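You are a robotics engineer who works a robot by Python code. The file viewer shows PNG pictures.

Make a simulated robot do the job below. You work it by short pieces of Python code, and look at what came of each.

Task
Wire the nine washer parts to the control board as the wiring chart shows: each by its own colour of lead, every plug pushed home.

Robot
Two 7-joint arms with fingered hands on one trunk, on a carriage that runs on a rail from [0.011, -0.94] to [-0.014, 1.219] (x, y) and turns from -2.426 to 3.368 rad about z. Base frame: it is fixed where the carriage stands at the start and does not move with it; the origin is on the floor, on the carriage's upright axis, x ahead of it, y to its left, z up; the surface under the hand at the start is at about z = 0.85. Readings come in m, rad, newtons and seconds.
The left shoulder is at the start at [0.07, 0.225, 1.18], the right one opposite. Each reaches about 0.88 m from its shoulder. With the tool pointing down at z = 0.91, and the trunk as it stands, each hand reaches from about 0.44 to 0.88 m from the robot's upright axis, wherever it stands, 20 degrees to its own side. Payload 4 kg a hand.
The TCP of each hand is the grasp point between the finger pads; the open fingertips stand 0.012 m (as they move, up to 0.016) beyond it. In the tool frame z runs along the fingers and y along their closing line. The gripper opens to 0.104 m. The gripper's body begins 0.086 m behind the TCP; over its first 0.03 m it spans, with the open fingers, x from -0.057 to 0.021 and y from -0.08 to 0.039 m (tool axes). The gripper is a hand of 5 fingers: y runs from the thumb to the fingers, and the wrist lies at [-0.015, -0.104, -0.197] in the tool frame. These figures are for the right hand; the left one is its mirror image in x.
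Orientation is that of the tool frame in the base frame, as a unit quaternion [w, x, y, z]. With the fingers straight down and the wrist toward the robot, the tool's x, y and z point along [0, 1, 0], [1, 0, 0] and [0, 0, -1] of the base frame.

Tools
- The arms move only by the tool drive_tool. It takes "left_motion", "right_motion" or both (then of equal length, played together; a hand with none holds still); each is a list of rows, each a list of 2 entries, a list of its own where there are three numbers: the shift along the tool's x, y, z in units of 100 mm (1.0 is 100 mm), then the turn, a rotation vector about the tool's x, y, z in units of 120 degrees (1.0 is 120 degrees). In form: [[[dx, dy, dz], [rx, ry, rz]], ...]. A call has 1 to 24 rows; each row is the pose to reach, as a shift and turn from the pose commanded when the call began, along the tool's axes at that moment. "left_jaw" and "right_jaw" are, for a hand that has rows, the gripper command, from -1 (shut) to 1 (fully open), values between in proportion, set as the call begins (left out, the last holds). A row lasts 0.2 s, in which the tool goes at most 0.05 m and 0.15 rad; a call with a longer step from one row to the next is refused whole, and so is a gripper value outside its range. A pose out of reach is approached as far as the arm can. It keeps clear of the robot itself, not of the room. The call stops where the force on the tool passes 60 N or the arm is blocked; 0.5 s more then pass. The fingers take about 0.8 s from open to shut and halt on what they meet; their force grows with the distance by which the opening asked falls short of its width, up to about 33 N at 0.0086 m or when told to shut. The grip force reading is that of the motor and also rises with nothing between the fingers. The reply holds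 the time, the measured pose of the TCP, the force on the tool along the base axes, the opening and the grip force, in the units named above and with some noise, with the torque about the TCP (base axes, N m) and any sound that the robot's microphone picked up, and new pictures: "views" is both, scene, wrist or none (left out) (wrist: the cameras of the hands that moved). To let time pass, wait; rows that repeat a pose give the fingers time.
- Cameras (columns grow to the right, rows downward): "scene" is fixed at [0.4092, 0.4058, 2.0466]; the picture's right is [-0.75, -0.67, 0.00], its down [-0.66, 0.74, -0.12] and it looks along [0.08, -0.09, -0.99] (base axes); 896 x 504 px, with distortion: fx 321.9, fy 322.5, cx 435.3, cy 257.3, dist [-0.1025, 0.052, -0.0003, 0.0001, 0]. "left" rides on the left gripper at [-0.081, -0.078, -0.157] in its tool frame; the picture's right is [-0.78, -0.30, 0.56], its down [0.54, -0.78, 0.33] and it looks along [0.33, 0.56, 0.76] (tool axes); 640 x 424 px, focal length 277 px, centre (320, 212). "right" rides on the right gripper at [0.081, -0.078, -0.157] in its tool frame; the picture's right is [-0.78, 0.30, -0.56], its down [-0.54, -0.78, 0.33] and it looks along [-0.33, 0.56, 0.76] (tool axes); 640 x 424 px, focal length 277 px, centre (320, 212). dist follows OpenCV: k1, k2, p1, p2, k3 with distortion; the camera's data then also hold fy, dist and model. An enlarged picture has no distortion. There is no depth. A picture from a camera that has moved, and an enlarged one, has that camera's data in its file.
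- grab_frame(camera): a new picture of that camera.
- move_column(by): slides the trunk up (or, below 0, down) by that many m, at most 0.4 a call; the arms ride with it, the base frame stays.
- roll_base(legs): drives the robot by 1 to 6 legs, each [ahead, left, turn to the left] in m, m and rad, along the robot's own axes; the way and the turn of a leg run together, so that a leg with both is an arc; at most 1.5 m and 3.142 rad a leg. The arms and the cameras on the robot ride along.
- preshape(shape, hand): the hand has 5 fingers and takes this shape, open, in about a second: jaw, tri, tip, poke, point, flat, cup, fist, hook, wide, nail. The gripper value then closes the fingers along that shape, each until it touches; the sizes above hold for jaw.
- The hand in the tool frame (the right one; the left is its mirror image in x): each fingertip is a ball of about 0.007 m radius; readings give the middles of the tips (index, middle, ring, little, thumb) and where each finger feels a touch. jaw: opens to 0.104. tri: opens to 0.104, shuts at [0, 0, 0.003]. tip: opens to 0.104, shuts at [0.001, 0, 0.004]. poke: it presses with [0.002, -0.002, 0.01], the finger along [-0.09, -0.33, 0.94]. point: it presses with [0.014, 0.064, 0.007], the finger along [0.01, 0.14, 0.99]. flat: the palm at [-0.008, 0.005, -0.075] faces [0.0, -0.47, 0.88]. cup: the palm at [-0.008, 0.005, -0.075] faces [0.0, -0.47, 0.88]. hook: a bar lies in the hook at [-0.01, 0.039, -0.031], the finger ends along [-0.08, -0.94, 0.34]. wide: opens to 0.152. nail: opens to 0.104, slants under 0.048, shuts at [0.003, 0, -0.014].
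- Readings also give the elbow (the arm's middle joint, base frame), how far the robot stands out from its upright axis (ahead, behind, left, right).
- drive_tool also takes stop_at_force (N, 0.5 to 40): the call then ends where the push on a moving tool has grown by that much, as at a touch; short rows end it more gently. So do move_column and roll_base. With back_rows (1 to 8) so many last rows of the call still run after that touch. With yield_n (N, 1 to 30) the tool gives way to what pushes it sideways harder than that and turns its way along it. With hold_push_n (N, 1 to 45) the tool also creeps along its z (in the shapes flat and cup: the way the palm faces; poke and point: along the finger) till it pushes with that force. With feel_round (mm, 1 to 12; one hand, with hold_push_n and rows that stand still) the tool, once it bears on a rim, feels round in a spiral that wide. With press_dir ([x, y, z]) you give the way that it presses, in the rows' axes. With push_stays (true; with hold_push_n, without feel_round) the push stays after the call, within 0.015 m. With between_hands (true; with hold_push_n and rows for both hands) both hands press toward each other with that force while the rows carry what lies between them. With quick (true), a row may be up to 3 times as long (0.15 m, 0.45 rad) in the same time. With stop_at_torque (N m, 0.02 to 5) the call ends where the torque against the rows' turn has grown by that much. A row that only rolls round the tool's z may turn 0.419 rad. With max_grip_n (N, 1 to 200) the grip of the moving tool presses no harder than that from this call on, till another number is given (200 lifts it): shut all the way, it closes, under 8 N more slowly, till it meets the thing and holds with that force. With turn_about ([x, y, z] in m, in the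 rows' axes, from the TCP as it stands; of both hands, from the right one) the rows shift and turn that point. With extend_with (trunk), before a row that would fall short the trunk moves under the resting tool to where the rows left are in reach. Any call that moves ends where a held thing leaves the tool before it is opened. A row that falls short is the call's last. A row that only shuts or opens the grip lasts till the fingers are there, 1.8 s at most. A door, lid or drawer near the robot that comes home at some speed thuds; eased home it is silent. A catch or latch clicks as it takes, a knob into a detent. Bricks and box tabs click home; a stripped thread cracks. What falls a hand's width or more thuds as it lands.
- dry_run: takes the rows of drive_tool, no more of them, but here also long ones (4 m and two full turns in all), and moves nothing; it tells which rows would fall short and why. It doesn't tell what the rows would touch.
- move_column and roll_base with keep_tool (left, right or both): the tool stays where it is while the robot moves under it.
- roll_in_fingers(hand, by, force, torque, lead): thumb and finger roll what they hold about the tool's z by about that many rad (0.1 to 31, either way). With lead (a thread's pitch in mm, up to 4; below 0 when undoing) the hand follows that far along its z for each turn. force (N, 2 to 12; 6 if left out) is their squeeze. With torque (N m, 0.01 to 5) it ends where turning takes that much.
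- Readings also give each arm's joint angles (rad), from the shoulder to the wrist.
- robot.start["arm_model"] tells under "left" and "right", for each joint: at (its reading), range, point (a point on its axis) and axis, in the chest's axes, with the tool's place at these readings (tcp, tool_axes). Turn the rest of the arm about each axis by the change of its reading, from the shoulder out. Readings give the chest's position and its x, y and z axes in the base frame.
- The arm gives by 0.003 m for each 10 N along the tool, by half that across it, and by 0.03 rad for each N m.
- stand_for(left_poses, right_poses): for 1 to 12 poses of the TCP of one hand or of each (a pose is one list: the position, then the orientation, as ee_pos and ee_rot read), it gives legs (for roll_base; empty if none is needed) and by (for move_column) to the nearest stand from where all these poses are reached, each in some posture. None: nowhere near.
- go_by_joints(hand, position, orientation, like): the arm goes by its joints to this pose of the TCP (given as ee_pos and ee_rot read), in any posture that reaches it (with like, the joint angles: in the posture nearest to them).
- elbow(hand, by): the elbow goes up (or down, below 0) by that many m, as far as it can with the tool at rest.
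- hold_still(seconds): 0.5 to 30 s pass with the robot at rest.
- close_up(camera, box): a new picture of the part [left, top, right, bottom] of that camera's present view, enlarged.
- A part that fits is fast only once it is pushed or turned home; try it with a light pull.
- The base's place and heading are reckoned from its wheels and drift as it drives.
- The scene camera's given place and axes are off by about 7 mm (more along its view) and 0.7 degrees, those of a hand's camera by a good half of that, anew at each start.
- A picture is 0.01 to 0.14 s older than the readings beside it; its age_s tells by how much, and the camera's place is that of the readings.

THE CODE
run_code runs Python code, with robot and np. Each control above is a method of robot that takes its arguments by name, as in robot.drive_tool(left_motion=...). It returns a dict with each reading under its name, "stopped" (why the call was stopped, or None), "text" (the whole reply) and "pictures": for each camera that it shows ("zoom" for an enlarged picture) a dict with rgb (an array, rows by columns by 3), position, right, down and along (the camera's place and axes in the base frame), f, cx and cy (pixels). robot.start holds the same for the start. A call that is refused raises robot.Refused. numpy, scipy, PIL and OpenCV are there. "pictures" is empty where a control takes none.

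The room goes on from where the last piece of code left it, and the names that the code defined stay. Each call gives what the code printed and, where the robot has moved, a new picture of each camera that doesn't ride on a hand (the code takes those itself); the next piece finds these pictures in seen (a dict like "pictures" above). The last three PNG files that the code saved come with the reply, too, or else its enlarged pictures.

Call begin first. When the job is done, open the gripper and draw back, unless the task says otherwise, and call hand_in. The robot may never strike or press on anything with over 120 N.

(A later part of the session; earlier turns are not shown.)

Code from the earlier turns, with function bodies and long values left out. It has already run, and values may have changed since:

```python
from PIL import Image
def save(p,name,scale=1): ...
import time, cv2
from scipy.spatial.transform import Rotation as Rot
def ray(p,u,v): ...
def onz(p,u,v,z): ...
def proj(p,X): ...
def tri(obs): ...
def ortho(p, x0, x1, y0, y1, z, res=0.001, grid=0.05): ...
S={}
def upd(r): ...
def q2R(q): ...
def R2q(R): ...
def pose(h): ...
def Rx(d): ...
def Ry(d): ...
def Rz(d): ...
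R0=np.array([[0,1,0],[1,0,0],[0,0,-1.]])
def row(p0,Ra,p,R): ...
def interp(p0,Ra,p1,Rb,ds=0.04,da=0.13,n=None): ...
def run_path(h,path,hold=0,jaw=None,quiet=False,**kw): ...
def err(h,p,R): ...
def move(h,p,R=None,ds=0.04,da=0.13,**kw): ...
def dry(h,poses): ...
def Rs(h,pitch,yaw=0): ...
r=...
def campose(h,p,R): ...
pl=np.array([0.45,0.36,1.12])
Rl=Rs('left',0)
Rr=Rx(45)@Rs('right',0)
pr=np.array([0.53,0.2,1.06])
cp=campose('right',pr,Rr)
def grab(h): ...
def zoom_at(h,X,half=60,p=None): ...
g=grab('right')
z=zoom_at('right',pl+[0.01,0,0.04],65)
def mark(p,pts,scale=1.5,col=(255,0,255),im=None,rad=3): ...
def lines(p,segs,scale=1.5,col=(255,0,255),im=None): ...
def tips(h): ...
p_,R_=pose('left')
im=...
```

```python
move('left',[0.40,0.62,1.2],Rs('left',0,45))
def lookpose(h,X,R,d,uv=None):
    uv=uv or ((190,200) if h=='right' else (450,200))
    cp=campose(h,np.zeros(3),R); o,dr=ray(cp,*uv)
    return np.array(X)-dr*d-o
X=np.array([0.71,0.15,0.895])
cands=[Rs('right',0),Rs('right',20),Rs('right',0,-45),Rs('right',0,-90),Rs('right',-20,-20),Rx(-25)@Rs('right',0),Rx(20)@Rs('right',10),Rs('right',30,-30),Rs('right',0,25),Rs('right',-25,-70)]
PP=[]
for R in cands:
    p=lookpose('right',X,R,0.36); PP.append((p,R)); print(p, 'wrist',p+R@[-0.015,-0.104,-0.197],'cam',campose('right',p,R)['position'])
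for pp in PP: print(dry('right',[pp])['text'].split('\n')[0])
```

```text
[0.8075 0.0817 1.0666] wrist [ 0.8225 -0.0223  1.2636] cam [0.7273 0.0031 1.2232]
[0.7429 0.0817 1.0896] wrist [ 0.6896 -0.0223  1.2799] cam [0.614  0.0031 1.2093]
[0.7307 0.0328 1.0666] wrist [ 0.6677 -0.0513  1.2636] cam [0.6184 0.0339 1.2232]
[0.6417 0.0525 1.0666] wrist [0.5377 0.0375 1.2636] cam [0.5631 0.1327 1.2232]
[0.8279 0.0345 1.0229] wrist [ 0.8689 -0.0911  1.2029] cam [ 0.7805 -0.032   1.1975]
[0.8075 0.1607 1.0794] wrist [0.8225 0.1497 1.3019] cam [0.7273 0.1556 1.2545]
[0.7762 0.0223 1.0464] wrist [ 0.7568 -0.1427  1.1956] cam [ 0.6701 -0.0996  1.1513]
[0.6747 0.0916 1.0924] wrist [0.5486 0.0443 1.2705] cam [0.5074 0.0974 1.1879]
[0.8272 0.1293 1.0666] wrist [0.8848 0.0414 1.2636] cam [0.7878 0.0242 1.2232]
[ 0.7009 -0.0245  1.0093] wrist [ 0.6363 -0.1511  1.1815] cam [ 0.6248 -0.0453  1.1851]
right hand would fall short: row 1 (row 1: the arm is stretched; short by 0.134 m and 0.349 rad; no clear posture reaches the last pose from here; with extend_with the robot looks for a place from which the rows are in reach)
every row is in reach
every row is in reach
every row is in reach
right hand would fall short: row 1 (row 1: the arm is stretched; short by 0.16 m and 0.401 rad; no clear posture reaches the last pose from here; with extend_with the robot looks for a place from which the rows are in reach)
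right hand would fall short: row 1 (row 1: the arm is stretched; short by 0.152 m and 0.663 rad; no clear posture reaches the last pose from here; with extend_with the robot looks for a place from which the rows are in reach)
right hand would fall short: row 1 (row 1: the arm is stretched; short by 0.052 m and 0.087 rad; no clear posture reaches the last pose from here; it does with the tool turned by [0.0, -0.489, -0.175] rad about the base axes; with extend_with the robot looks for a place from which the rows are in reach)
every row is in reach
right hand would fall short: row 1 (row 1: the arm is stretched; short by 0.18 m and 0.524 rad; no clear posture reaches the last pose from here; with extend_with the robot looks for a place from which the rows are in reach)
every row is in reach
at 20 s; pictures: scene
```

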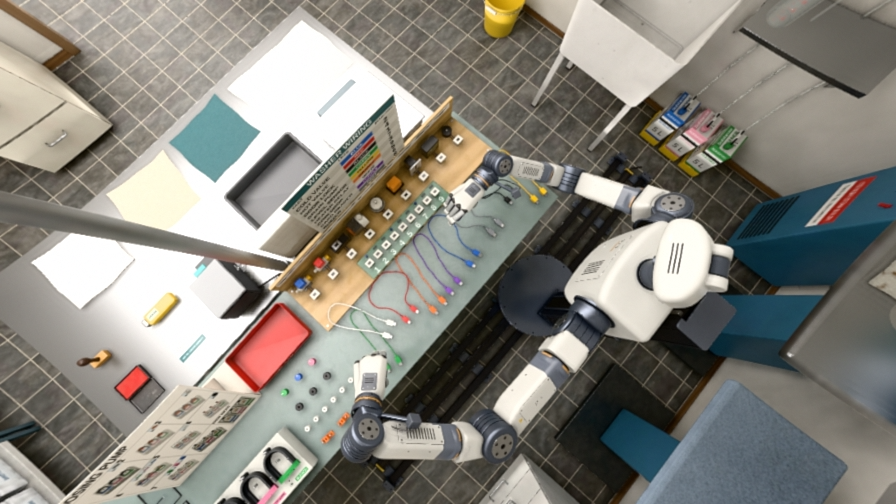

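```python
h='right'
PP=[([0.64,0.05,1.04],Rs(h,0,-90)),([0.68,0.0,1.03],Rs(h,-15,-65)),([0.68,0.06,1.04],Rs(h,10,-40)),([0.69,0.10,1.03],Rs(h,20,0)),([0.66,0.14,1.02],Rs(h,45,0)),([0.68,0.12,1.02],Rs(h,35,25)),
    ([0.66,0.10,1.03],Rx(20)@Rs(h,25,0)),([0.66,0.14,1.05],Rs(h,30,-35)),([0.62,0.16,1.03],Rs(h,10,-70)),([0.56,0.1,1.05],Rs(h,0,-20))]
PP=[(np.array(p),R) for p,R in PP]
for p,R in PP: print(proj(campose(h,p,R),[[0.68,0.11,0.897],[0.68,0.29,0.897],[0.75,0.19,0.89]]).round().tolist())
print(dry(h,PP[:5])['text'].split('\n')[0])
print(dry(h,PP[4:])['text'].split('\n')[0])
```

```text
[[213.0, 229.0], [25.0, 122.0], [179.0, 145.0]]
[[212.0, 226.0], [117.0, 118.0], [219.0, 156.0]]
[[217.0, 230.0], [193.0, 76.0], [257.0, 165.0]]
[[208.0, 250.0], [278.0, 135.0], [279.0, 227.0]]
[[168.0, 276.0], [260.0, 137.0], [239.0, 239.0]]
[[182.0, 252.0], [288.0, 179.0], [253.0, 264.0]]
[[199.0, 304.0], [239.0, 181.0], [255.0, 270.0]]
[[196.0, 280.0], [204.0, 107.0], [244.0, 207.0]]
[[290.0, 273.0], [196.0, 143.0], [284.0, 192.0]]
[[330.0, 290.0], [329.0, 174.0], [363.0, 243.0]]
every row is in reach
every row is in reach
at 20 s; pictures: scene
```

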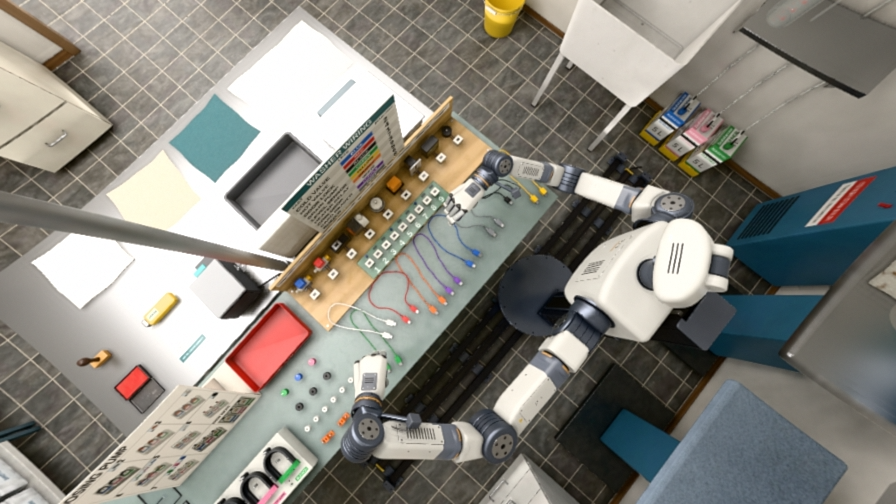

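```python
PARTS=['cold','hot','door','drain','level','heater','coin','card','buzzer']
SOCK={}
for k in range(1,10): SOCK['p%d'%k]=np.array([0.679,0.2888-(k-5)*0.0442,0.897])
for i,n in enumerate(PARTS): SOCK[n]=np.array([0.7525,0.191+(5-i)*0.0985,0.892])
def free_view(h,u,v):
    if h=='left': u=640-u
    if not(25<u<615 and 25<v<400): return False
    return u<285 or v<140
def settle(t=0.5): return upd(robot.hold_still(seconds=t))
VIEWS=[]
def survey(h,names=None,maxd=0.45):
    settle(); g=grab(h); g['tp'],g['tR']=pose(h); zz={}
    for n,X in SOCK.items():
        if names and n not in names: continue
        u,v=proj(g,X)[0]
        if free_view(h,u,v) and np.linalg.norm(X-g['position'])<maxd and (X-g['position'])@g['along']>0:
            zz[n]=zoom_at(h,X,36,g)
    VIEWS.append((h,g,zz)); return g,zz
t=time.time()
move('right',[0.56,0.1,1.08],Rs(h,0,0))
for p,R in PP[::-1]:
    move(h,p,R); g,zz=survey(h); print(list(zz),err(h,p,R),time.time()-t)
def patch(z,X,half=0.025,res=0.0002): return ortho(z,X[0]-half,X[0]+half,X[1]-half,X[1]+half,X[2],res,0)
def mosaic(ims,n):
    ims=list(ims); H=max(i.shape[0] for i in ims);W=max(i.shape[1] for i in ims)
    out=np.zeros((H*((len(ims)+n-1)//n),W*n,3),np.uint8)
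    for k,i in enumerate(ims): out[k//n*H:k//n*H+i.shape[0],k%n*W:k%n*W+i.shape[1]]=i
    return out
def sv(im,name='a.png'): Image.fromarray(im).save(name)
sv(mosaic([patch(zz[n],SOCK[n]) for n in ['p8','heater'] for _,g,zz in VIEWS if n in zz],5))
save(g,'r.png',1.5)
```

```text
OFF right [1.4 0.3 3. ] [ 0.1146 -0.1146  0.1146]
[] (array([0.1, 1.9, 0.2]), array([0.1327, 0.0929, 0.077 ])) 4.279840469360352
['p3', 'p4', 'p5', 'p6', 'p7', 'p8', 'drain', 'level'] (array([-1.9, -0.4, -1.8]), array([-0.3269,  0.1562,  0.1723])) 13.477282047271729
['p3', 'p4', 'p5', 'p6', 'p7', 'p8', 'p9', 'drain', 'level', 'heater', 'coin', 'card'] (array([-0.3,  1.1,  1.1]), array([ 0.3826, -0.1771, -0.333 ])) 23.854909896850586
['p4', 'p5', 'p6', 'p7', 'p8', 'p9', 'level', 'heater', 'coin'] (array([-0.3, -2.7, -0.9]), array([-0.2331,  0.2066,  0.2915])) 31.53483510017395
['p6', 'p7', 'p8', 'p9', 'heater', 'coin'] (array([1.6, 1.2, 0.3]), array([0.1384, 0.0915, 0.2397])) 37.77662205696106
['p2', 'p3', 'p4', 'p5', 'p6', 'p7', 'p8', 'p9', 'level', 'heater', 'coin'] (array([-0.4, -1.5,  1.3]), array([ 0.0877,  0.0776, -0.2118])) 47.421815633773804
['p3', 'p4', 'p5', 'p6', 'p7', 'p8', 'p9', 'heater', 'coin'] (array([-0.7,  0. , -2.1]), array([-0.1327, -0.1487,  0.0929])) 55.14518094062805
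['p4', 'p5', 'p6', 'p7', 'p8', 'p9', 'level', 'heater', 'coin'] (array([0.2, 0.9, 0.4]), array([ 0.2215, -0.337 , -0.0012])) 63.17704916000366
['p5', 'p6', 'p7', 'p8', 'p9', 'heater', 'coin'] (array([2. , 0.2, 0. ]), array([-0.1553,  0.2432, -0.1619])) 69.96610999107361
['p5', 'p6', 'p7', 'p8', 'p9', 'level', 'heater', 'coin'] (array([-0.1, -1.3,  2.8]), array([-0.081 , -0.2431,  0.1621])) 76.83843779563904
at 42 s; pictures: scene, a.png, r.png
```

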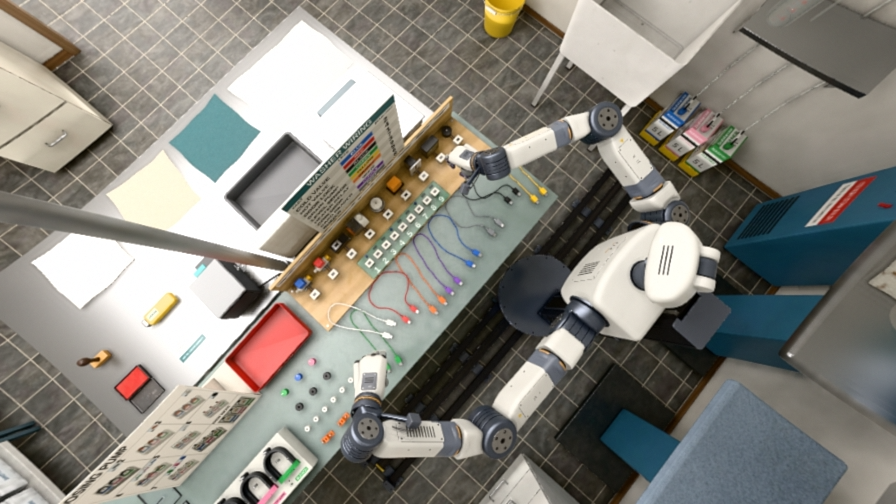

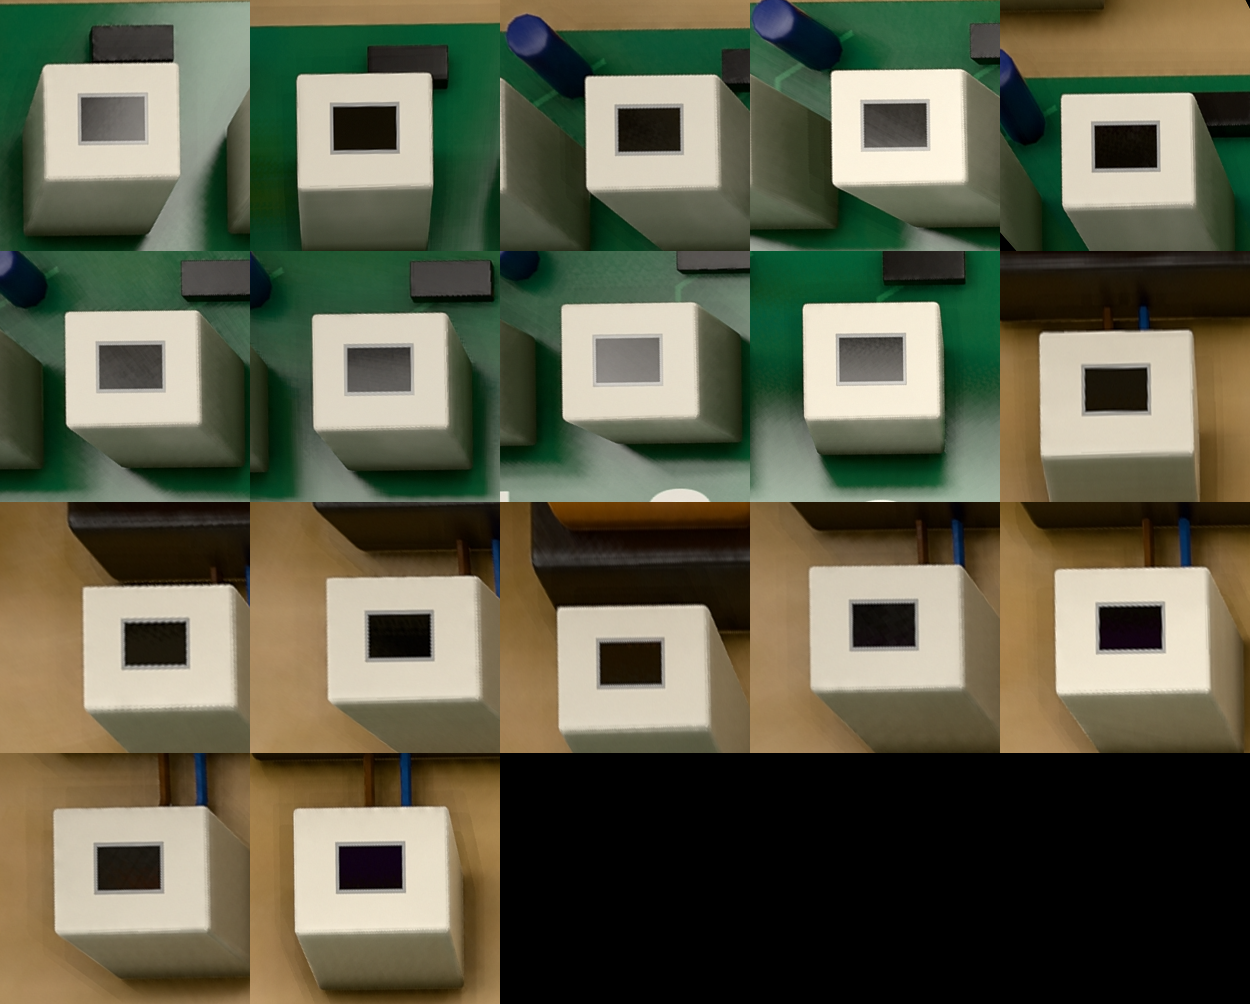

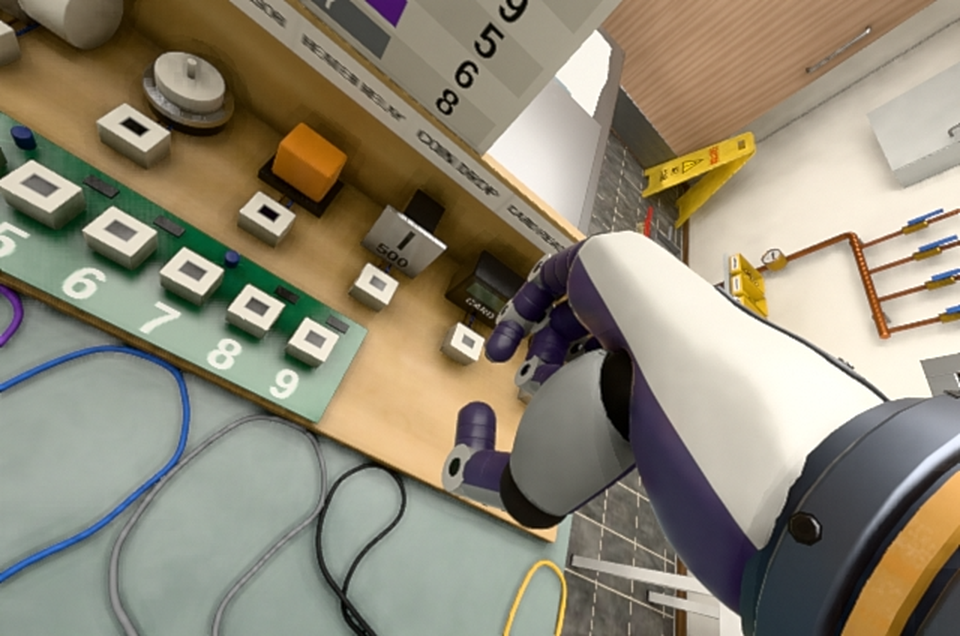

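```python
from scipy import ndimage as ndi
from scipy.optimize import least_squares
def detect_sock(z,X,half=0.025,res=0.0002):
    im=patch(z,X,half,res).astype(float); gy=ndi.gaussian_filter(im[...,:2].mean(-1),1.0)
    n=im.shape[0]; top=np.percentile(gy[n//5:-n//5,n//5:-n//5],90)
    best=None
    for fr in [0.86,0.8,0.9]:
        m=gy>top*fr; lab,k=ndi.label(m)
        for i in range(1,k+1):
            c=lab==i
            if c.sum()*res*res<2.5e-4: continue
            hole=ndi.binary_fill_holes(c)&~c; hl,hk=ndi.label(hole)
            for j in range(1,hk+1):
                hh=hl==j; A=hh.sum()*res*res
                if 1.0e-4<A<1.9e-4:
                    (cx,cy),(w,hgt),ang=cv2.minAreaRect(np.argwhere(hh)[:,::-1].astype(np.float32))
                    if hh.sum()/((w+1)*(hgt+1))<0.88: continue
                    r_,c_=ndi.center_of_mass(hh)
                    P=np.array([X[0]+half-r_*res,X[1]+half-c_*res,X[2]])
                    return proj(z,P)[0],(max(w,hgt)*res,min(w,hgt)*res,ang)
    return None
OBS=[]
def add_obs(vs):
    for vi in vs:
        h,g,zz=VIEWS[vi]
        for n,z in zz.items():
            d=detect_sock(z,SOCK[n])
            if d is not None: OBS.append((h,vi,n,z,d[0],d[1]))
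            else: print('miss',vi,n)
add_obs(range(len(VIEWS)))
print(len(OBS),np.median([o[5][:2] for o in OBS],0))
CAL={'right':np.zeros(6),'left':np.zeros(6)}
def corr(p,c):
    q=dict(p); M=np.array([p['right'],p['down'],p['along']]).T
    U,_,Vt=np.linalg.svd(M); M=U@Vt
    q['position']=np.array(p['position'])+M@c[:3]; M2=M@Rot.from_rotvec(c[3:6]).as_matrix()
    q['right'],q['down'],q['along']=M2.T; return q
def bundle(hands):
    ob=[o for o in OBS if o[0] in hands]
    from collections import Counter
    cnt=Counter(o[2] for o in ob); names=[n for n in SOCK if cnt[n]>=2]; ob=[o for o in ob if o[2] in names]
    def f(x):
        r=[]
        for h,vi,n,z,uv,_ in ob:
            k=hands.index(h); q=corr(z,x[6*k:6*k+6]); X=x[6*len(hands)+3*names.index(n):][:3]
            r+=list((proj(q,X)[0]-uv)/z['f']*np.linalg.norm(X-q['position'])*1000)
        return np.array(r)
    x0=np.concatenate([CAL[h] for h in hands]+[SOCK[n] for n in names])
    s=least_squares(f,x0,loss='soft_l1',f_scale=0.5,x_scale=0.001)
    r=f(s.x).reshape(-1,2); print('rms mm',np.sqrt((r**2).mean()))
    for vi in sorted(set(o[1] for o in ob)): 
        rr=r[[o[1]==vi for o in ob]]; print(vi,VIEWS[vi][0],rr.mean(0).round(2),rr.std(0).round(2))
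    cal={h:s.x[6*k:6*k+6] for k,h in enumerate(hands)}; so={n:s.x[6*len(hands)+3*i:][:3] for i,n in enumerate(names)}
    print(cal)
    for n in so: print(n,cnt[n],so[n])
    return cal,so
cal,so=bundle(['right'])
```

```text
79 [0.0136 0.0102]
rms mm 0.6794396514182328
1 right [0.03 0.22] [0.2  0.11]
2 right [ 0.1  -0.09] [0.16 0.21]
3 right [ 0.12 -0.54] [0.18 0.2 ]
4 right [ 0.14 -0.03] [0.09 0.14]
5 right [-0.35  1.74] [0.33 0.25]
6 right [-0.79 -0.21] [0.34 0.14]
7 right [ 0.54 -0.76] [0.14 0.44]
8 right [0.85 0.83] [0.23 0.43]
9 right [-0.66 -0.04] [0.14 0.11]
{'right': array([-0.0029,  0.0056,  0.0036,  0.0153,  0.0035, -0.0028])}
p3 4 [0.6789 0.3789 0.8898]
p4 6 [0.68   0.3347 0.8896]
p5 8 [0.6807 0.2899 0.8901]
p6 9 [0.6817 0.2456 0.8901]
p7 9 [0.6827 0.2013 0.8901]
p8 9 [0.6838 0.1571 0.89  ]
p9 8 [0.6849 0.1129 0.8899]
drain 2 [0.754  0.3915 0.8827]
level 6 [0.7552 0.2919 0.8838]
heater 8 [0.7568 0.1932 0.8845]
coin 8 [0.7594 0.095  0.884 ]
at 42 s; pictures: none, as the robot has not moved
```

```python
CAL.update(cal); 
for n in SOCK:
    if n in so: SOCK[n]=so[n]
    elif n[0]=='p': SOCK[n]=so['p5']+(so['p9']-so['p5'])/4*(int(n[1])-5)
    else: SOCK[n]=so['heater']+(so['coin']-so['level'])/2*(PARTS.index(n)-5)
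# one more right view over the far right parts
n0=len(VIEWS)
for p,R in [([0.68,-0.12,1.04],Rs('right',10,-40)),([0.68,-0.08,1.02],Rs('right',35,0)),([0.64,-0.15,1.04],Rs('right',0,-85))]:
    move('right',p,R); print(list(survey('right')[1]))
move('right',[0.45,-0.2,1.12],Rs('right',0,-45))
h='left'
PL=[([0.60,0.52,1.05],Rs(h,15,70)),([0.64,0.45,1.04],Rs(h,10,40)),([0.66,0.42,1.03],Rs(h,25,0)),([0.66,0.36,1.02],Rs(h,45,0)),([0.68,0.36,1.02],Rs(h,35,-25)),
    ([0.64,0.42,1.03],Rx(-25)@Rs(h,25,0)),([0.66,0.34,1.05],Rs(h,30,35)),([0.62,0.36,1.03],Rs(h,5,85)),([0.64,0.62,1.05],Rs(h,25,50)),([0.66,0.66,1.03],Rs(h,40,25))]
PL=[(np.array(p),R) for p,R in PL]
print(dry(h,PL[:5])['text'].split('\n')[0]);print(dry(h,PL[4:])['text'].split('\n')[0])
```

```text
OFF right [-2.9  3.8 -2.6] [0.1148 0.0663 0.0771]
['p8', 'p9', 'coin', 'card', 'buzzer']
OFF right [ 1.9 -3.2  0.8] [-0.3623  0.0869  0.0059]
['p7', 'p8', 'p9', 'card', 'buzzer']
['p9', 'coin', 'card', 'buzzer']
OFF right [ 2.7  0.3 -5.2] [ 0.0802 -0.4052 -0.0282]
left hand would fall short: row 5 (row 5: joint 1, 5 at its end (1 is at the shoulder); short by 0.008 m and 0.175 rad; another posture of the arm reaches the last pose; with extend_with the robot looks for a place from which the rows are in reach)
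left hand would fall short: row 1, 2, 3, 6 (row 1: joint 1, 5 at its end (1 is at the shoulder); short by 0.04 m and 0.122 rad; another posture of the arm reaches the last pose; with extend_with the robot looks for a place from which the rows are in reach)
at 52 s; pictures: scene, 180_zoom.png, 181_zoom.png, 182_zoom.png
```

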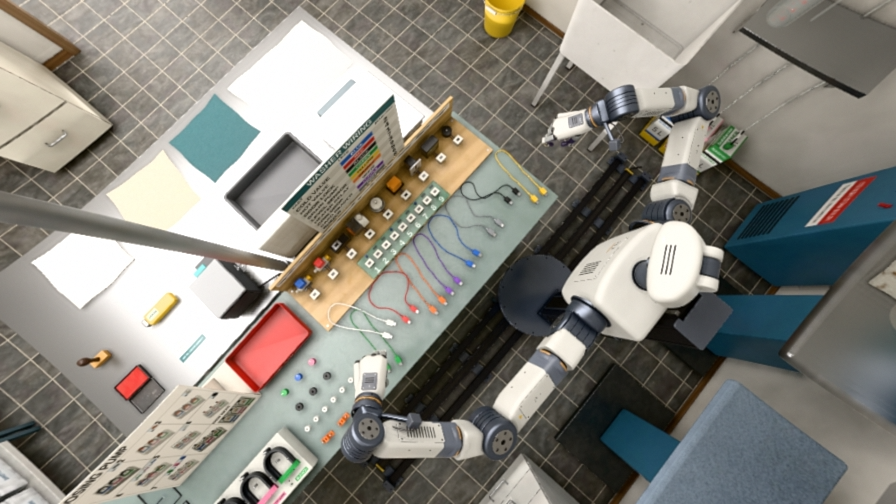

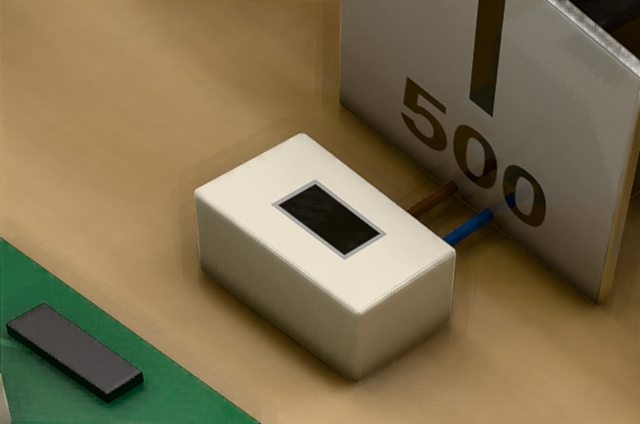

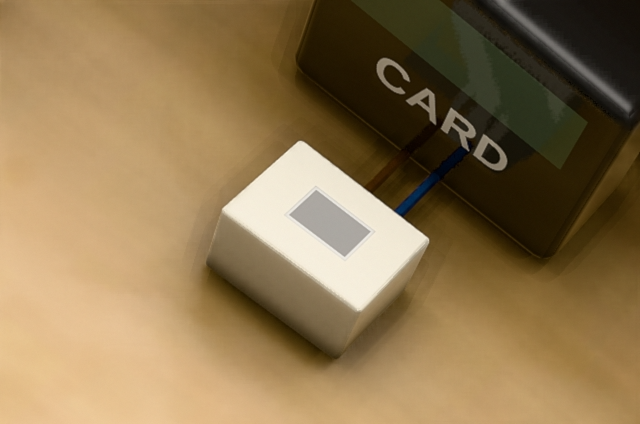

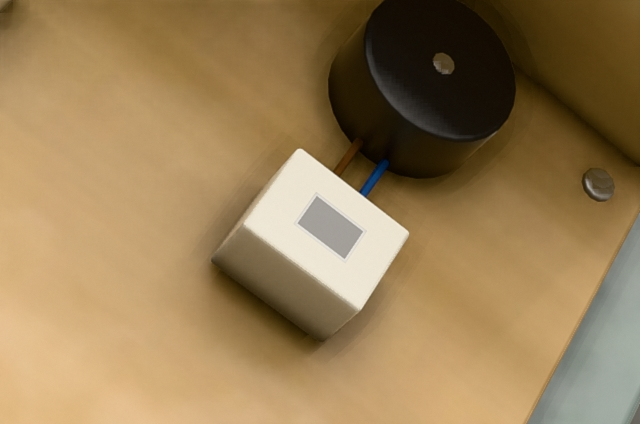

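```python
AM=robot.start['arm_model']
def fk(h,q,full=False):
    m=AM[h]; R=np.eye(3); t=np.zeros(3); pts=[];axs=[]
    for i in range(7):
        a=np.array(m['axis'][i]); a=a/np.linalg.norm(a); p=np.array(m['point'][i])
        pts.append(R@p+t); axs.append(R@a)
        Ri=Rot.from_rotvec(a*(q[i]-m['at'][i])).as_matrix()
        t=R@(p-Ri@p)+t; R=R@Ri
    P=R@np.array(m['tcp'])+t; RR=R@np.array(m['tool_axes']).T
    return (P,RR,np.array(pts),np.array(axs)) if full else (P,RR)
def chest(): return np.array(S['chest position']),np.array(S['chest axes']).T
def ik(h,p,R,q0,ch=None,wq=0.02):
    c,C=ch or chest(); pc=C.T@(np.array(p)-c); Rc=C.T@R; rg=np.array(AM[h]['range'])
    lo,hi=rg[:,0]+0.03,rg[:,1]-0.03; mid=rg.mean(1); hw=(rg[:,1]-rg[:,0])/2
    def f(q):
        P,RR=fk(h,q); return np.concatenate([(P-pc)*100,Rot.from_matrix(RR@Rc.T).as_rotvec()*20,wq*(q-q0),0.3*((q-mid)/hw)**5])
    s=least_squares(f,np.clip(q0,lo+1e-3,hi-1e-3),bounds=(lo,hi),max_nfev=60); r=f(s.x)
    P,RR,pts,_=fk(h,s.x,True)
    return s.x,np.linalg.norm(r[:3])*10,np.degrees(np.linalg.norm(r[3:6])/20),c+pts@C.T
for h in ['left','right']:
    P,RR=fk(h,S[h+'_joint angles']); print(h,S[h+'_joint angles'],chest()[0]+P-pose(h)[0])
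rng=np.random.default_rng(0)
def postures(h,p,R,n=12,ch=None):
    rg=np.array(AM[h]['range']); out=[]
    for i in range(n):
        q,e,ea,pts=ik(h,p,R,rg[:,0]+(rg[:,1]-rg[:,0])*rng.uniform(0.15,0.85,7),ch,wq=0.005)
        if e<2 and ea<1 and not any(np.abs(q-o[0]).max()<0.2 for o in out): out.append((q,pts))
    for q,pts in out: print('  ',q.round(2),'elbow',pts[3].round(2),'wrist',pts[5].round(2))
    return out
for h,y in [('right',0.0),('left',0.0)]:
    print(h,'pick');postures(h,[0.40,y,0.86],Rs(h,-38)); print('ins');postures(h,[0.75,y,0.91],Rs(h,52))
```

```text
left [-0.127, 1.791, 0.585, 1.011, 2.155, -1.801, -1.044] [ 0.0005  0.0004 -0.0026]
right [1.773, 1.162, -1.293, 2.122, 1.74, -1.281, 0.236] [ 0.0013  0.0027 -0.0007]
right pick
   [ 1.5   0.46 -1.93  1.54 -0.63  1.01  2.41] elbow [ 0.38 -0.36  1.13] wrist [ 0.53 -0.1   1.01]
   [ 1.04  0.47 -1.26  1.54  1.96 -1.36 -0.44] elbow [ 0.34 -0.36  1.01] wrist [ 0.53 -0.1   1.01]
ins
   [ 1.14  0.35 -1.19  1.25 -2.09  0.58  2.09] elbow [ 0.37 -0.32  1.03] wrist [ 0.6  -0.1   1.04]
   [ 0.95  0.24 -0.83  1.25  0.91 -0.77 -1.26] elbow [ 0.35 -0.29  0.98] wrist [ 0.6  -0.1   1.04]
   [ 1.7   0.28 -2.2   1.25 -2.66  0.06 -2.8 ] elbow [ 0.4  -0.3   1.19] wrist [ 0.6  -0.1   1.04]
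   [ 1.07  0.32 -1.07  1.25  1.01 -0.65 -1.12] elbow [ 0.36 -0.31  1.01] wrist [ 0.6  -0.1   1.04]
left pick
   [ 1.5   0.45 -1.93  1.53 -0.63  1.01  2.41] elbow [0.38 0.36 1.13] wrist [0.53 0.1  1.01]
   [ 1.07  0.47 -1.31  1.53  2.   -1.32 -0.46] elbow [0.35 0.36 1.02] wrist [0.53 0.1  1.01]
ins
   [ 1.13  0.34 -1.17  1.24  1.04 -0.59 -1.06] elbow [0.37 0.32 1.03] wrist [0.6  0.1  1.04]
   [ 1.7   0.27 -2.2   1.24 -2.66  0.07 -2.8 ] elbow [0.4  0.3  1.19] wrist [0.6  0.1  1.04]
   [ 1.14  0.34 -1.2   1.24 -2.09  0.58  2.09] elbow [0.37 0.32 1.03] wrist [0.6  0.1  1.04]
   [ 1.01  0.27 -0.94  1.24 -2.19  0.71  1.95] elbow [0.36 0.3  0.99] wrist [0.6  0.1  1.04]
at 52 s; pictures: none, as the robot has not moved
```

```python
CMD={}
def sync(hs=('left','right')):
    for h in hs: CMD[h]=pose(h)
def settle(t=0.5,resync=True):
    r=upd(robot.hold_still(seconds=t))
    if resync: sync()
    return r
def run_path(h,path,hold=0,jaw=None,quiet=False,**kw):
    r=None
    while path:
        ch,path=path[:21],path[21:]
        p0,Ra=CMD[h]
        rows=[row(p0,Ra,p,R) for p,R in ch]
        if not path: rows+=[rows[-1]]*min(hold,24-len(rows))
        k=dict(kw); k[h+'_motion']=rows
        if jaw is not None: k[h+'_jaw']=jaw
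        r=upd(robot.drive_tool(**k)); CMD[h]=ch[-1]
        if r['stopped'] or 'hold_push_n' in kw or 'yield_n' in kw:
            CMD[h]=pose(h)
            if r['stopped']:
                if not quiet: print('STOPPED',r['stopped'])
                break
    return r
def move(h,p,R=None,ds=0.04,da=0.13,**kw):
    p0,Ra=CMD[h]; p=np.array(p,float); R=Ra if R is None else R
    r=run_path(h,interp(p0,Ra,p,R,ds,da),**kw)
    e,ea=err(h,p,R)
    if not r['stopped'] and (np.linalg.norm(e)>6 or np.linalg.norm(ea)>2): print('OFF',h,e,ea); CMD[h]=pose(h)
    return r
h='left'; p=np.array([0.48,0.45,1.17]);R=Rs(h,15,35)
q,e,ea,pts=ik(h,p,R,np.array([1.2,0.6,-1.0,1.8,1.4,-1.4,0.0])); print(q,e,ea,pts[3])
r=upd(robot.go_by_joints(hand=h,position=p.tolist(),orientation=R2q(R),like=q.tolist())); print(r['stopped'],r['left_joint angles'],r['left_elbow'])
settle()
print(dry(h,PL[:5])['text'].split('\n')[0]);print(dry(h,PL[4:])['text'].split('\n')[0])
```

```text
[ 1.9441  1.4424 -1.3542  1.6526  1.9201 -1.4989 -0.7359] 0.004772316009369712 0.002524417458121081 [0.127  0.5608 1.1873]
None [1.1, 1.415, -0.485, 1.7, 1.819, -1.539, -0.726] [0.1315, 0.5582, 1.1783]
every row is in reach
every row is in reach
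at 57 s; pictures: scene
```

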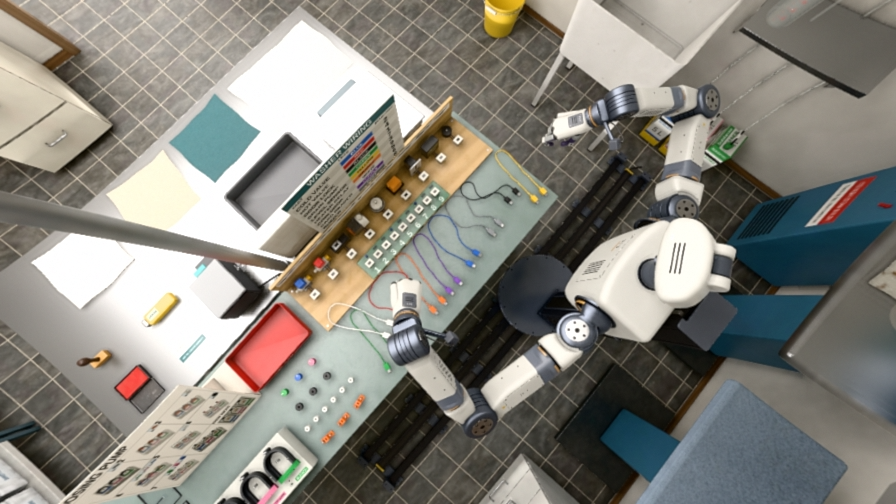

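```python
h='left'
for p,R in PL:
    move(h,p,R); g,zz=survey(h); print(list(zz),err(h,p,R),S['left_joint angles'])
move(h,[0.5,0.5,1.12],Rs(h,15,35))
add_obs(range(n0,len(VIEWS)))
cal,so=bundle(['right','left'])
sv(mosaic([patch(zz[n],SOCK[n]) for n in ['p2','door','cold','hot'] for hh,g,zz in VIEWS if n in zz and hh=='left'],6))
save(g,'l.png',1.5)
```

```text
['p1', 'p2', 'p3', 'p4', 'p5', 'door', 'drain', 'level'] (array([-0.5, -0.2,  1.1]), array([ 0.4365,  0.0147, -0.0324])) [1.012, 1.215, -0.639, 1.477, 1.253, -1.26, -0.314]
['p1', 'p2', 'p3', 'p4', 'p5', 'p6', 'p7', 'p8', 'level'] (array([ 0.9, -1.3, -1.8]), array([-0.2017, -0.0868,  0.1247])) [1.138, 0.97, -0.637, 1.182, 1.487, -1.426, -0.88]
['p1', 'p2', 'p3', 'p4', 'p5', 'p6', 'p7', 'door', 'drain'] (array([-2. , -0.2,  0.8]), array([ 0.1366,  0.1785, -0.087 ])) [1.178, 0.859, -0.618, 0.986, 1.653, -1.574, -1.698]
['p1', 'p2', 'p3', 'p4', 'p5', 'p6', 'p7', 'p8', 'p9', 'drain', 'level', 'heater'] (array([ 0.1,  2.1, -0.8]), array([-0.3615,  0.0776, -0.0257])) [0.843, 0.977, -0.496, 1.447, 1.691, -1.133, -1.696]
['p1', 'p2', 'p3', 'p4', 'p5', 'p6', 'p7', 'drain', 'level'] (array([ 1.8,  0. , -0.7]), array([ 0.5116, -0.1645, -0.1371])) [1.246, 0.703, -0.642, 0.777, 1.724, -1.702, -2.183]
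['p1', 'p2', 'p3', 'p4', 'p5', 'p6', 'p7', 'drain', 'level'] (array([-1.1, -0.8, -0.1]), array([-0.3083,  0.1285, -0.0792])) [1.056, 0.855, -0.429, 0.813, 1.97, -1.634, -1.759]
['p1', 'p2', 'p3', 'p4', 'p5', 'p6', 'p7', 'p8', 'p9', 'door', 'drain', 'level', 'heater', 'coin'] (array([ 1.8,  0.1, -0.7]), array([-0.0904, -0.1699,  0.1361])) [1.072, 0.944, -0.719, 1.607, 1.194, -1.196, -0.663]
['p3', 'p4', 'p5', 'p6', 'p7', 'p8', 'p9', 'level', 'heater', 'coin'] (array([-0.8,  0.3,  0.8]), array([-0.0428,  0.1438, -0.1069])) [1.04, 0.965, -0.693, 1.684, 0.976, -1.447, 0.356]
['p1', 'p2', 'cold', 'hot', 'door', 'drain'] (array([-1.9, -2.2,  0.2]), array([ 0.1944, -0.0355,  0.1051])) [1.134, 1.079, -0.557, 0.969, 1.375, -1.258, -1.155]
['p1', 'p2', 'cold', 'hot', 'door', 'drain'] (array([-1.5,  3.1,  0.8]), array([-0.2746, -0.1976, -0.156 ])) [1.328, 0.937, -0.483, 0.393, 1.515, -1.339, -2.114]
rms mm 0.7383375228834875
1 right [-0.34 -0.77] [0.11 0.27]
2 right [ 0.25 -0.06] [0.33 0.28]
3 right [ 0.39 -0.72] [0.16 0.15]
4 right [0.1  0.06] [0.16 0.19]
5 right [-0.5   2.05] [0.25 0.27]
6 right [-0.92 -0.11] [0.11 0.18]
7 right [ 0.48 -0.47] [0.33 0.17]
8 right [1.49 1.33] [0.41 0.17]
9 right [-0.12  0.9 ] [0.16 0.32]
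10 right [1.21 0.48] [0.34 0.11]
11 right [-0.54 -0.38] [0.26 0.09]
12 right [-0.57 -0.61] [0.39 0.41]
13 left [ 0.95 -0.18] [0.26 0.2 ]
14 left [ 0.85 -0.04] [0.44 0.12]
15 left [1.4  0.74] [0.11 0.17]
16 left [-0.2  -0.11] [0.33 0.19]
17 left [-0.06  0.16] [0.19 0.05]
18 left [ 0.02 -0.18] [0.1  0.13]
19 left [-0.58 -0.28] [0.12 0.29]
20 left [-0.66  0.38] [0.16 0.35]
21 left [ 0.56 -0.89] [0.16 0.57]
22 left [-0.5   0.36] [0.2  0.16]
{'right': array([-0.0029,  0.0018,  0.0006,  0.0021,  0.0052,  0.0015]), 'left': array([ 0.0031,  0.0027,  0.0034,  0.0034, -0.007 , -0.003 ])}
p1 9 [0.6812 0.4717 0.8883]
p2 10 [0.681  0.4271 0.889 ]
p3 12 [0.6819 0.3819 0.8885]
p4 14 [0.6823 0.337  0.8883]
p5 16 [0.6827 0.2922 0.8886]
p6 16 [0.6829 0.2472 0.8888]
p7 17 [0.6834 0.2023 0.8888]
p8 15 [0.6836 0.1574 0.889 ]
p9 14 [0.6841 0.1124 0.8888]
cold 2 [0.7516 0.6925 0.8836]
hot 2 [0.7526 0.5935 0.8837]
door 5 [0.756  0.4924 0.8818]
drain 10 [0.7568 0.3925 0.8821]
level 13 [0.7575 0.2929 0.8825]
heater 11 [0.7581 0.1931 0.883 ]
coin 12 [0.7589 0.0932 0.8832]
card 4 [ 0.7602 -0.0062  0.8833]
buzzer 3 [ 0.7598 -0.1059  0.885 ]
at 80 s; pictures: scene, a.png, l.png
```

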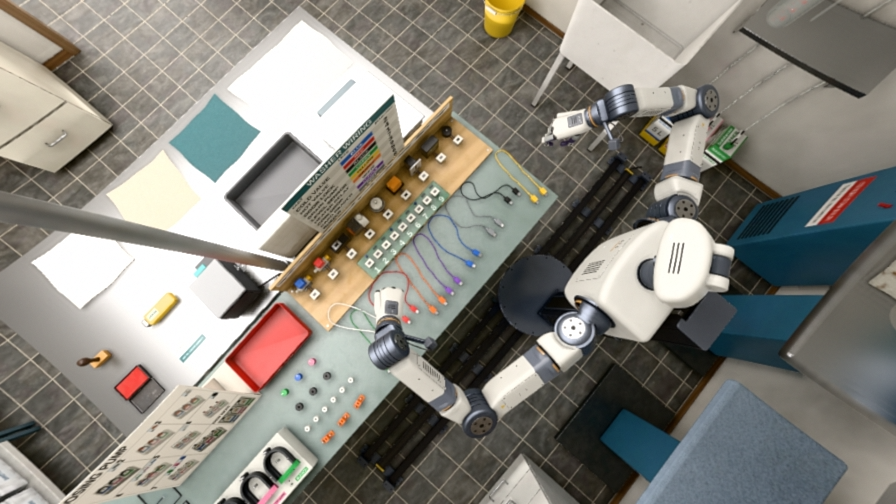

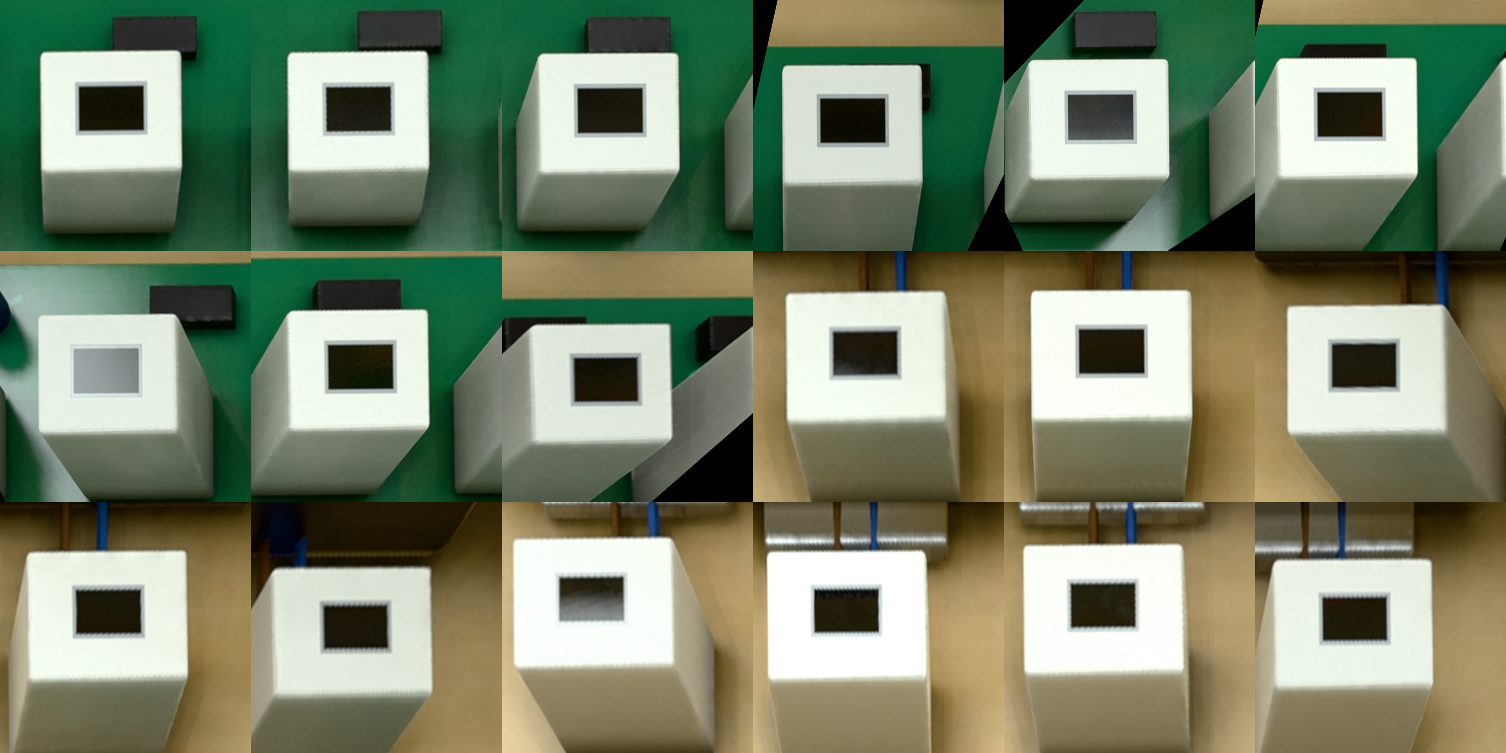

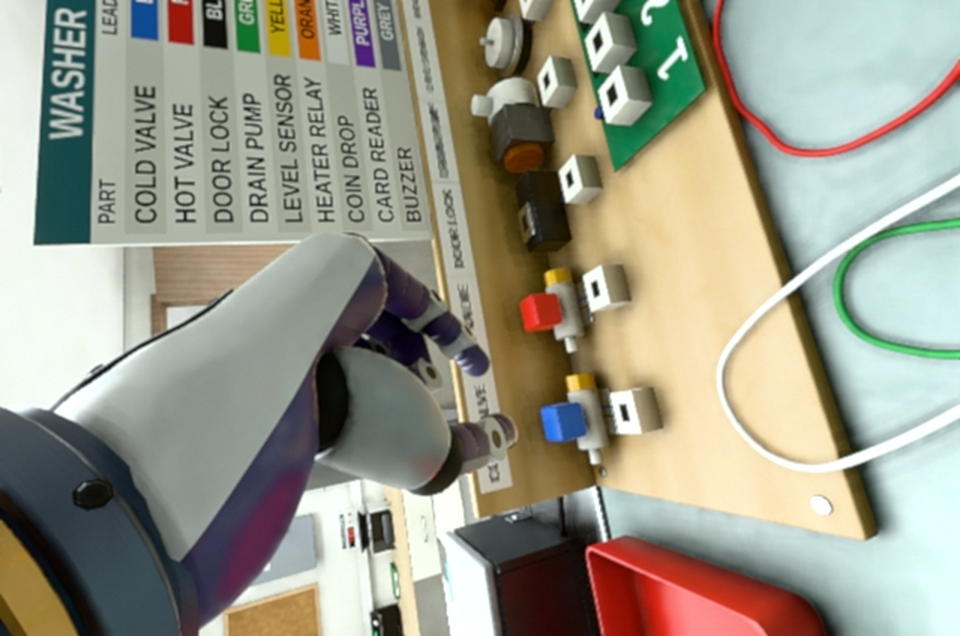

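```python
CAL.update(cal)
LAY={}
for k in range(1,10): LAY['p%d'%k]=np.array([0,(5-k)*0.045,0])
for i,n in enumerate(PARTS): LAY[n]=np.array([0.075,(4-i)*0.1,-0.006])
BO=np.array([0.6827,0.2922,0.8886]); BR=Rz(0.46)
def setsock():
    for n in LAY: SOCK[n]=BO+BR@LAY[n]
setsock()
def C(z,h=None): return corr(z,CAL[h or z['hand']])
h='left'; X=np.array([0.385,0.305,0.855]); PV=[]
for p,R in [([0.45,0.36,0.96],Rs(h,0,20)),([0.40,0.36,0.95],Rs(h,0,80)),([0.40,0.32,0.95],Rs(h,30,30)),([0.44,0.38,0.93],Rx(-35)@Rs(h,10,10))]:
    print(dry(h,[(p,R)])['text'].split('\n')[0])
    move(h,p,R); settle(); z=zoom_at(h,X,50); PV.append(z); print(S['left_elbow'])
sv(mosaic([z['rgb'] for z in PV],2))
sv(mosaic([patch(C(z),X,0.04,0.0002) for z in PV],2),'b.png')
```

```text
every row is in reach
[0.1296, 0.5571, 1.1352]
every row is in reach
[0.0452, 0.5554, 1.2595]
every row is in reach
[0.0566, 0.5548, 1.2677]
every row is in reach
[0.2434, 0.4979, 1.3008]
at 90 s; pictures: scene, a.png, b.png
```

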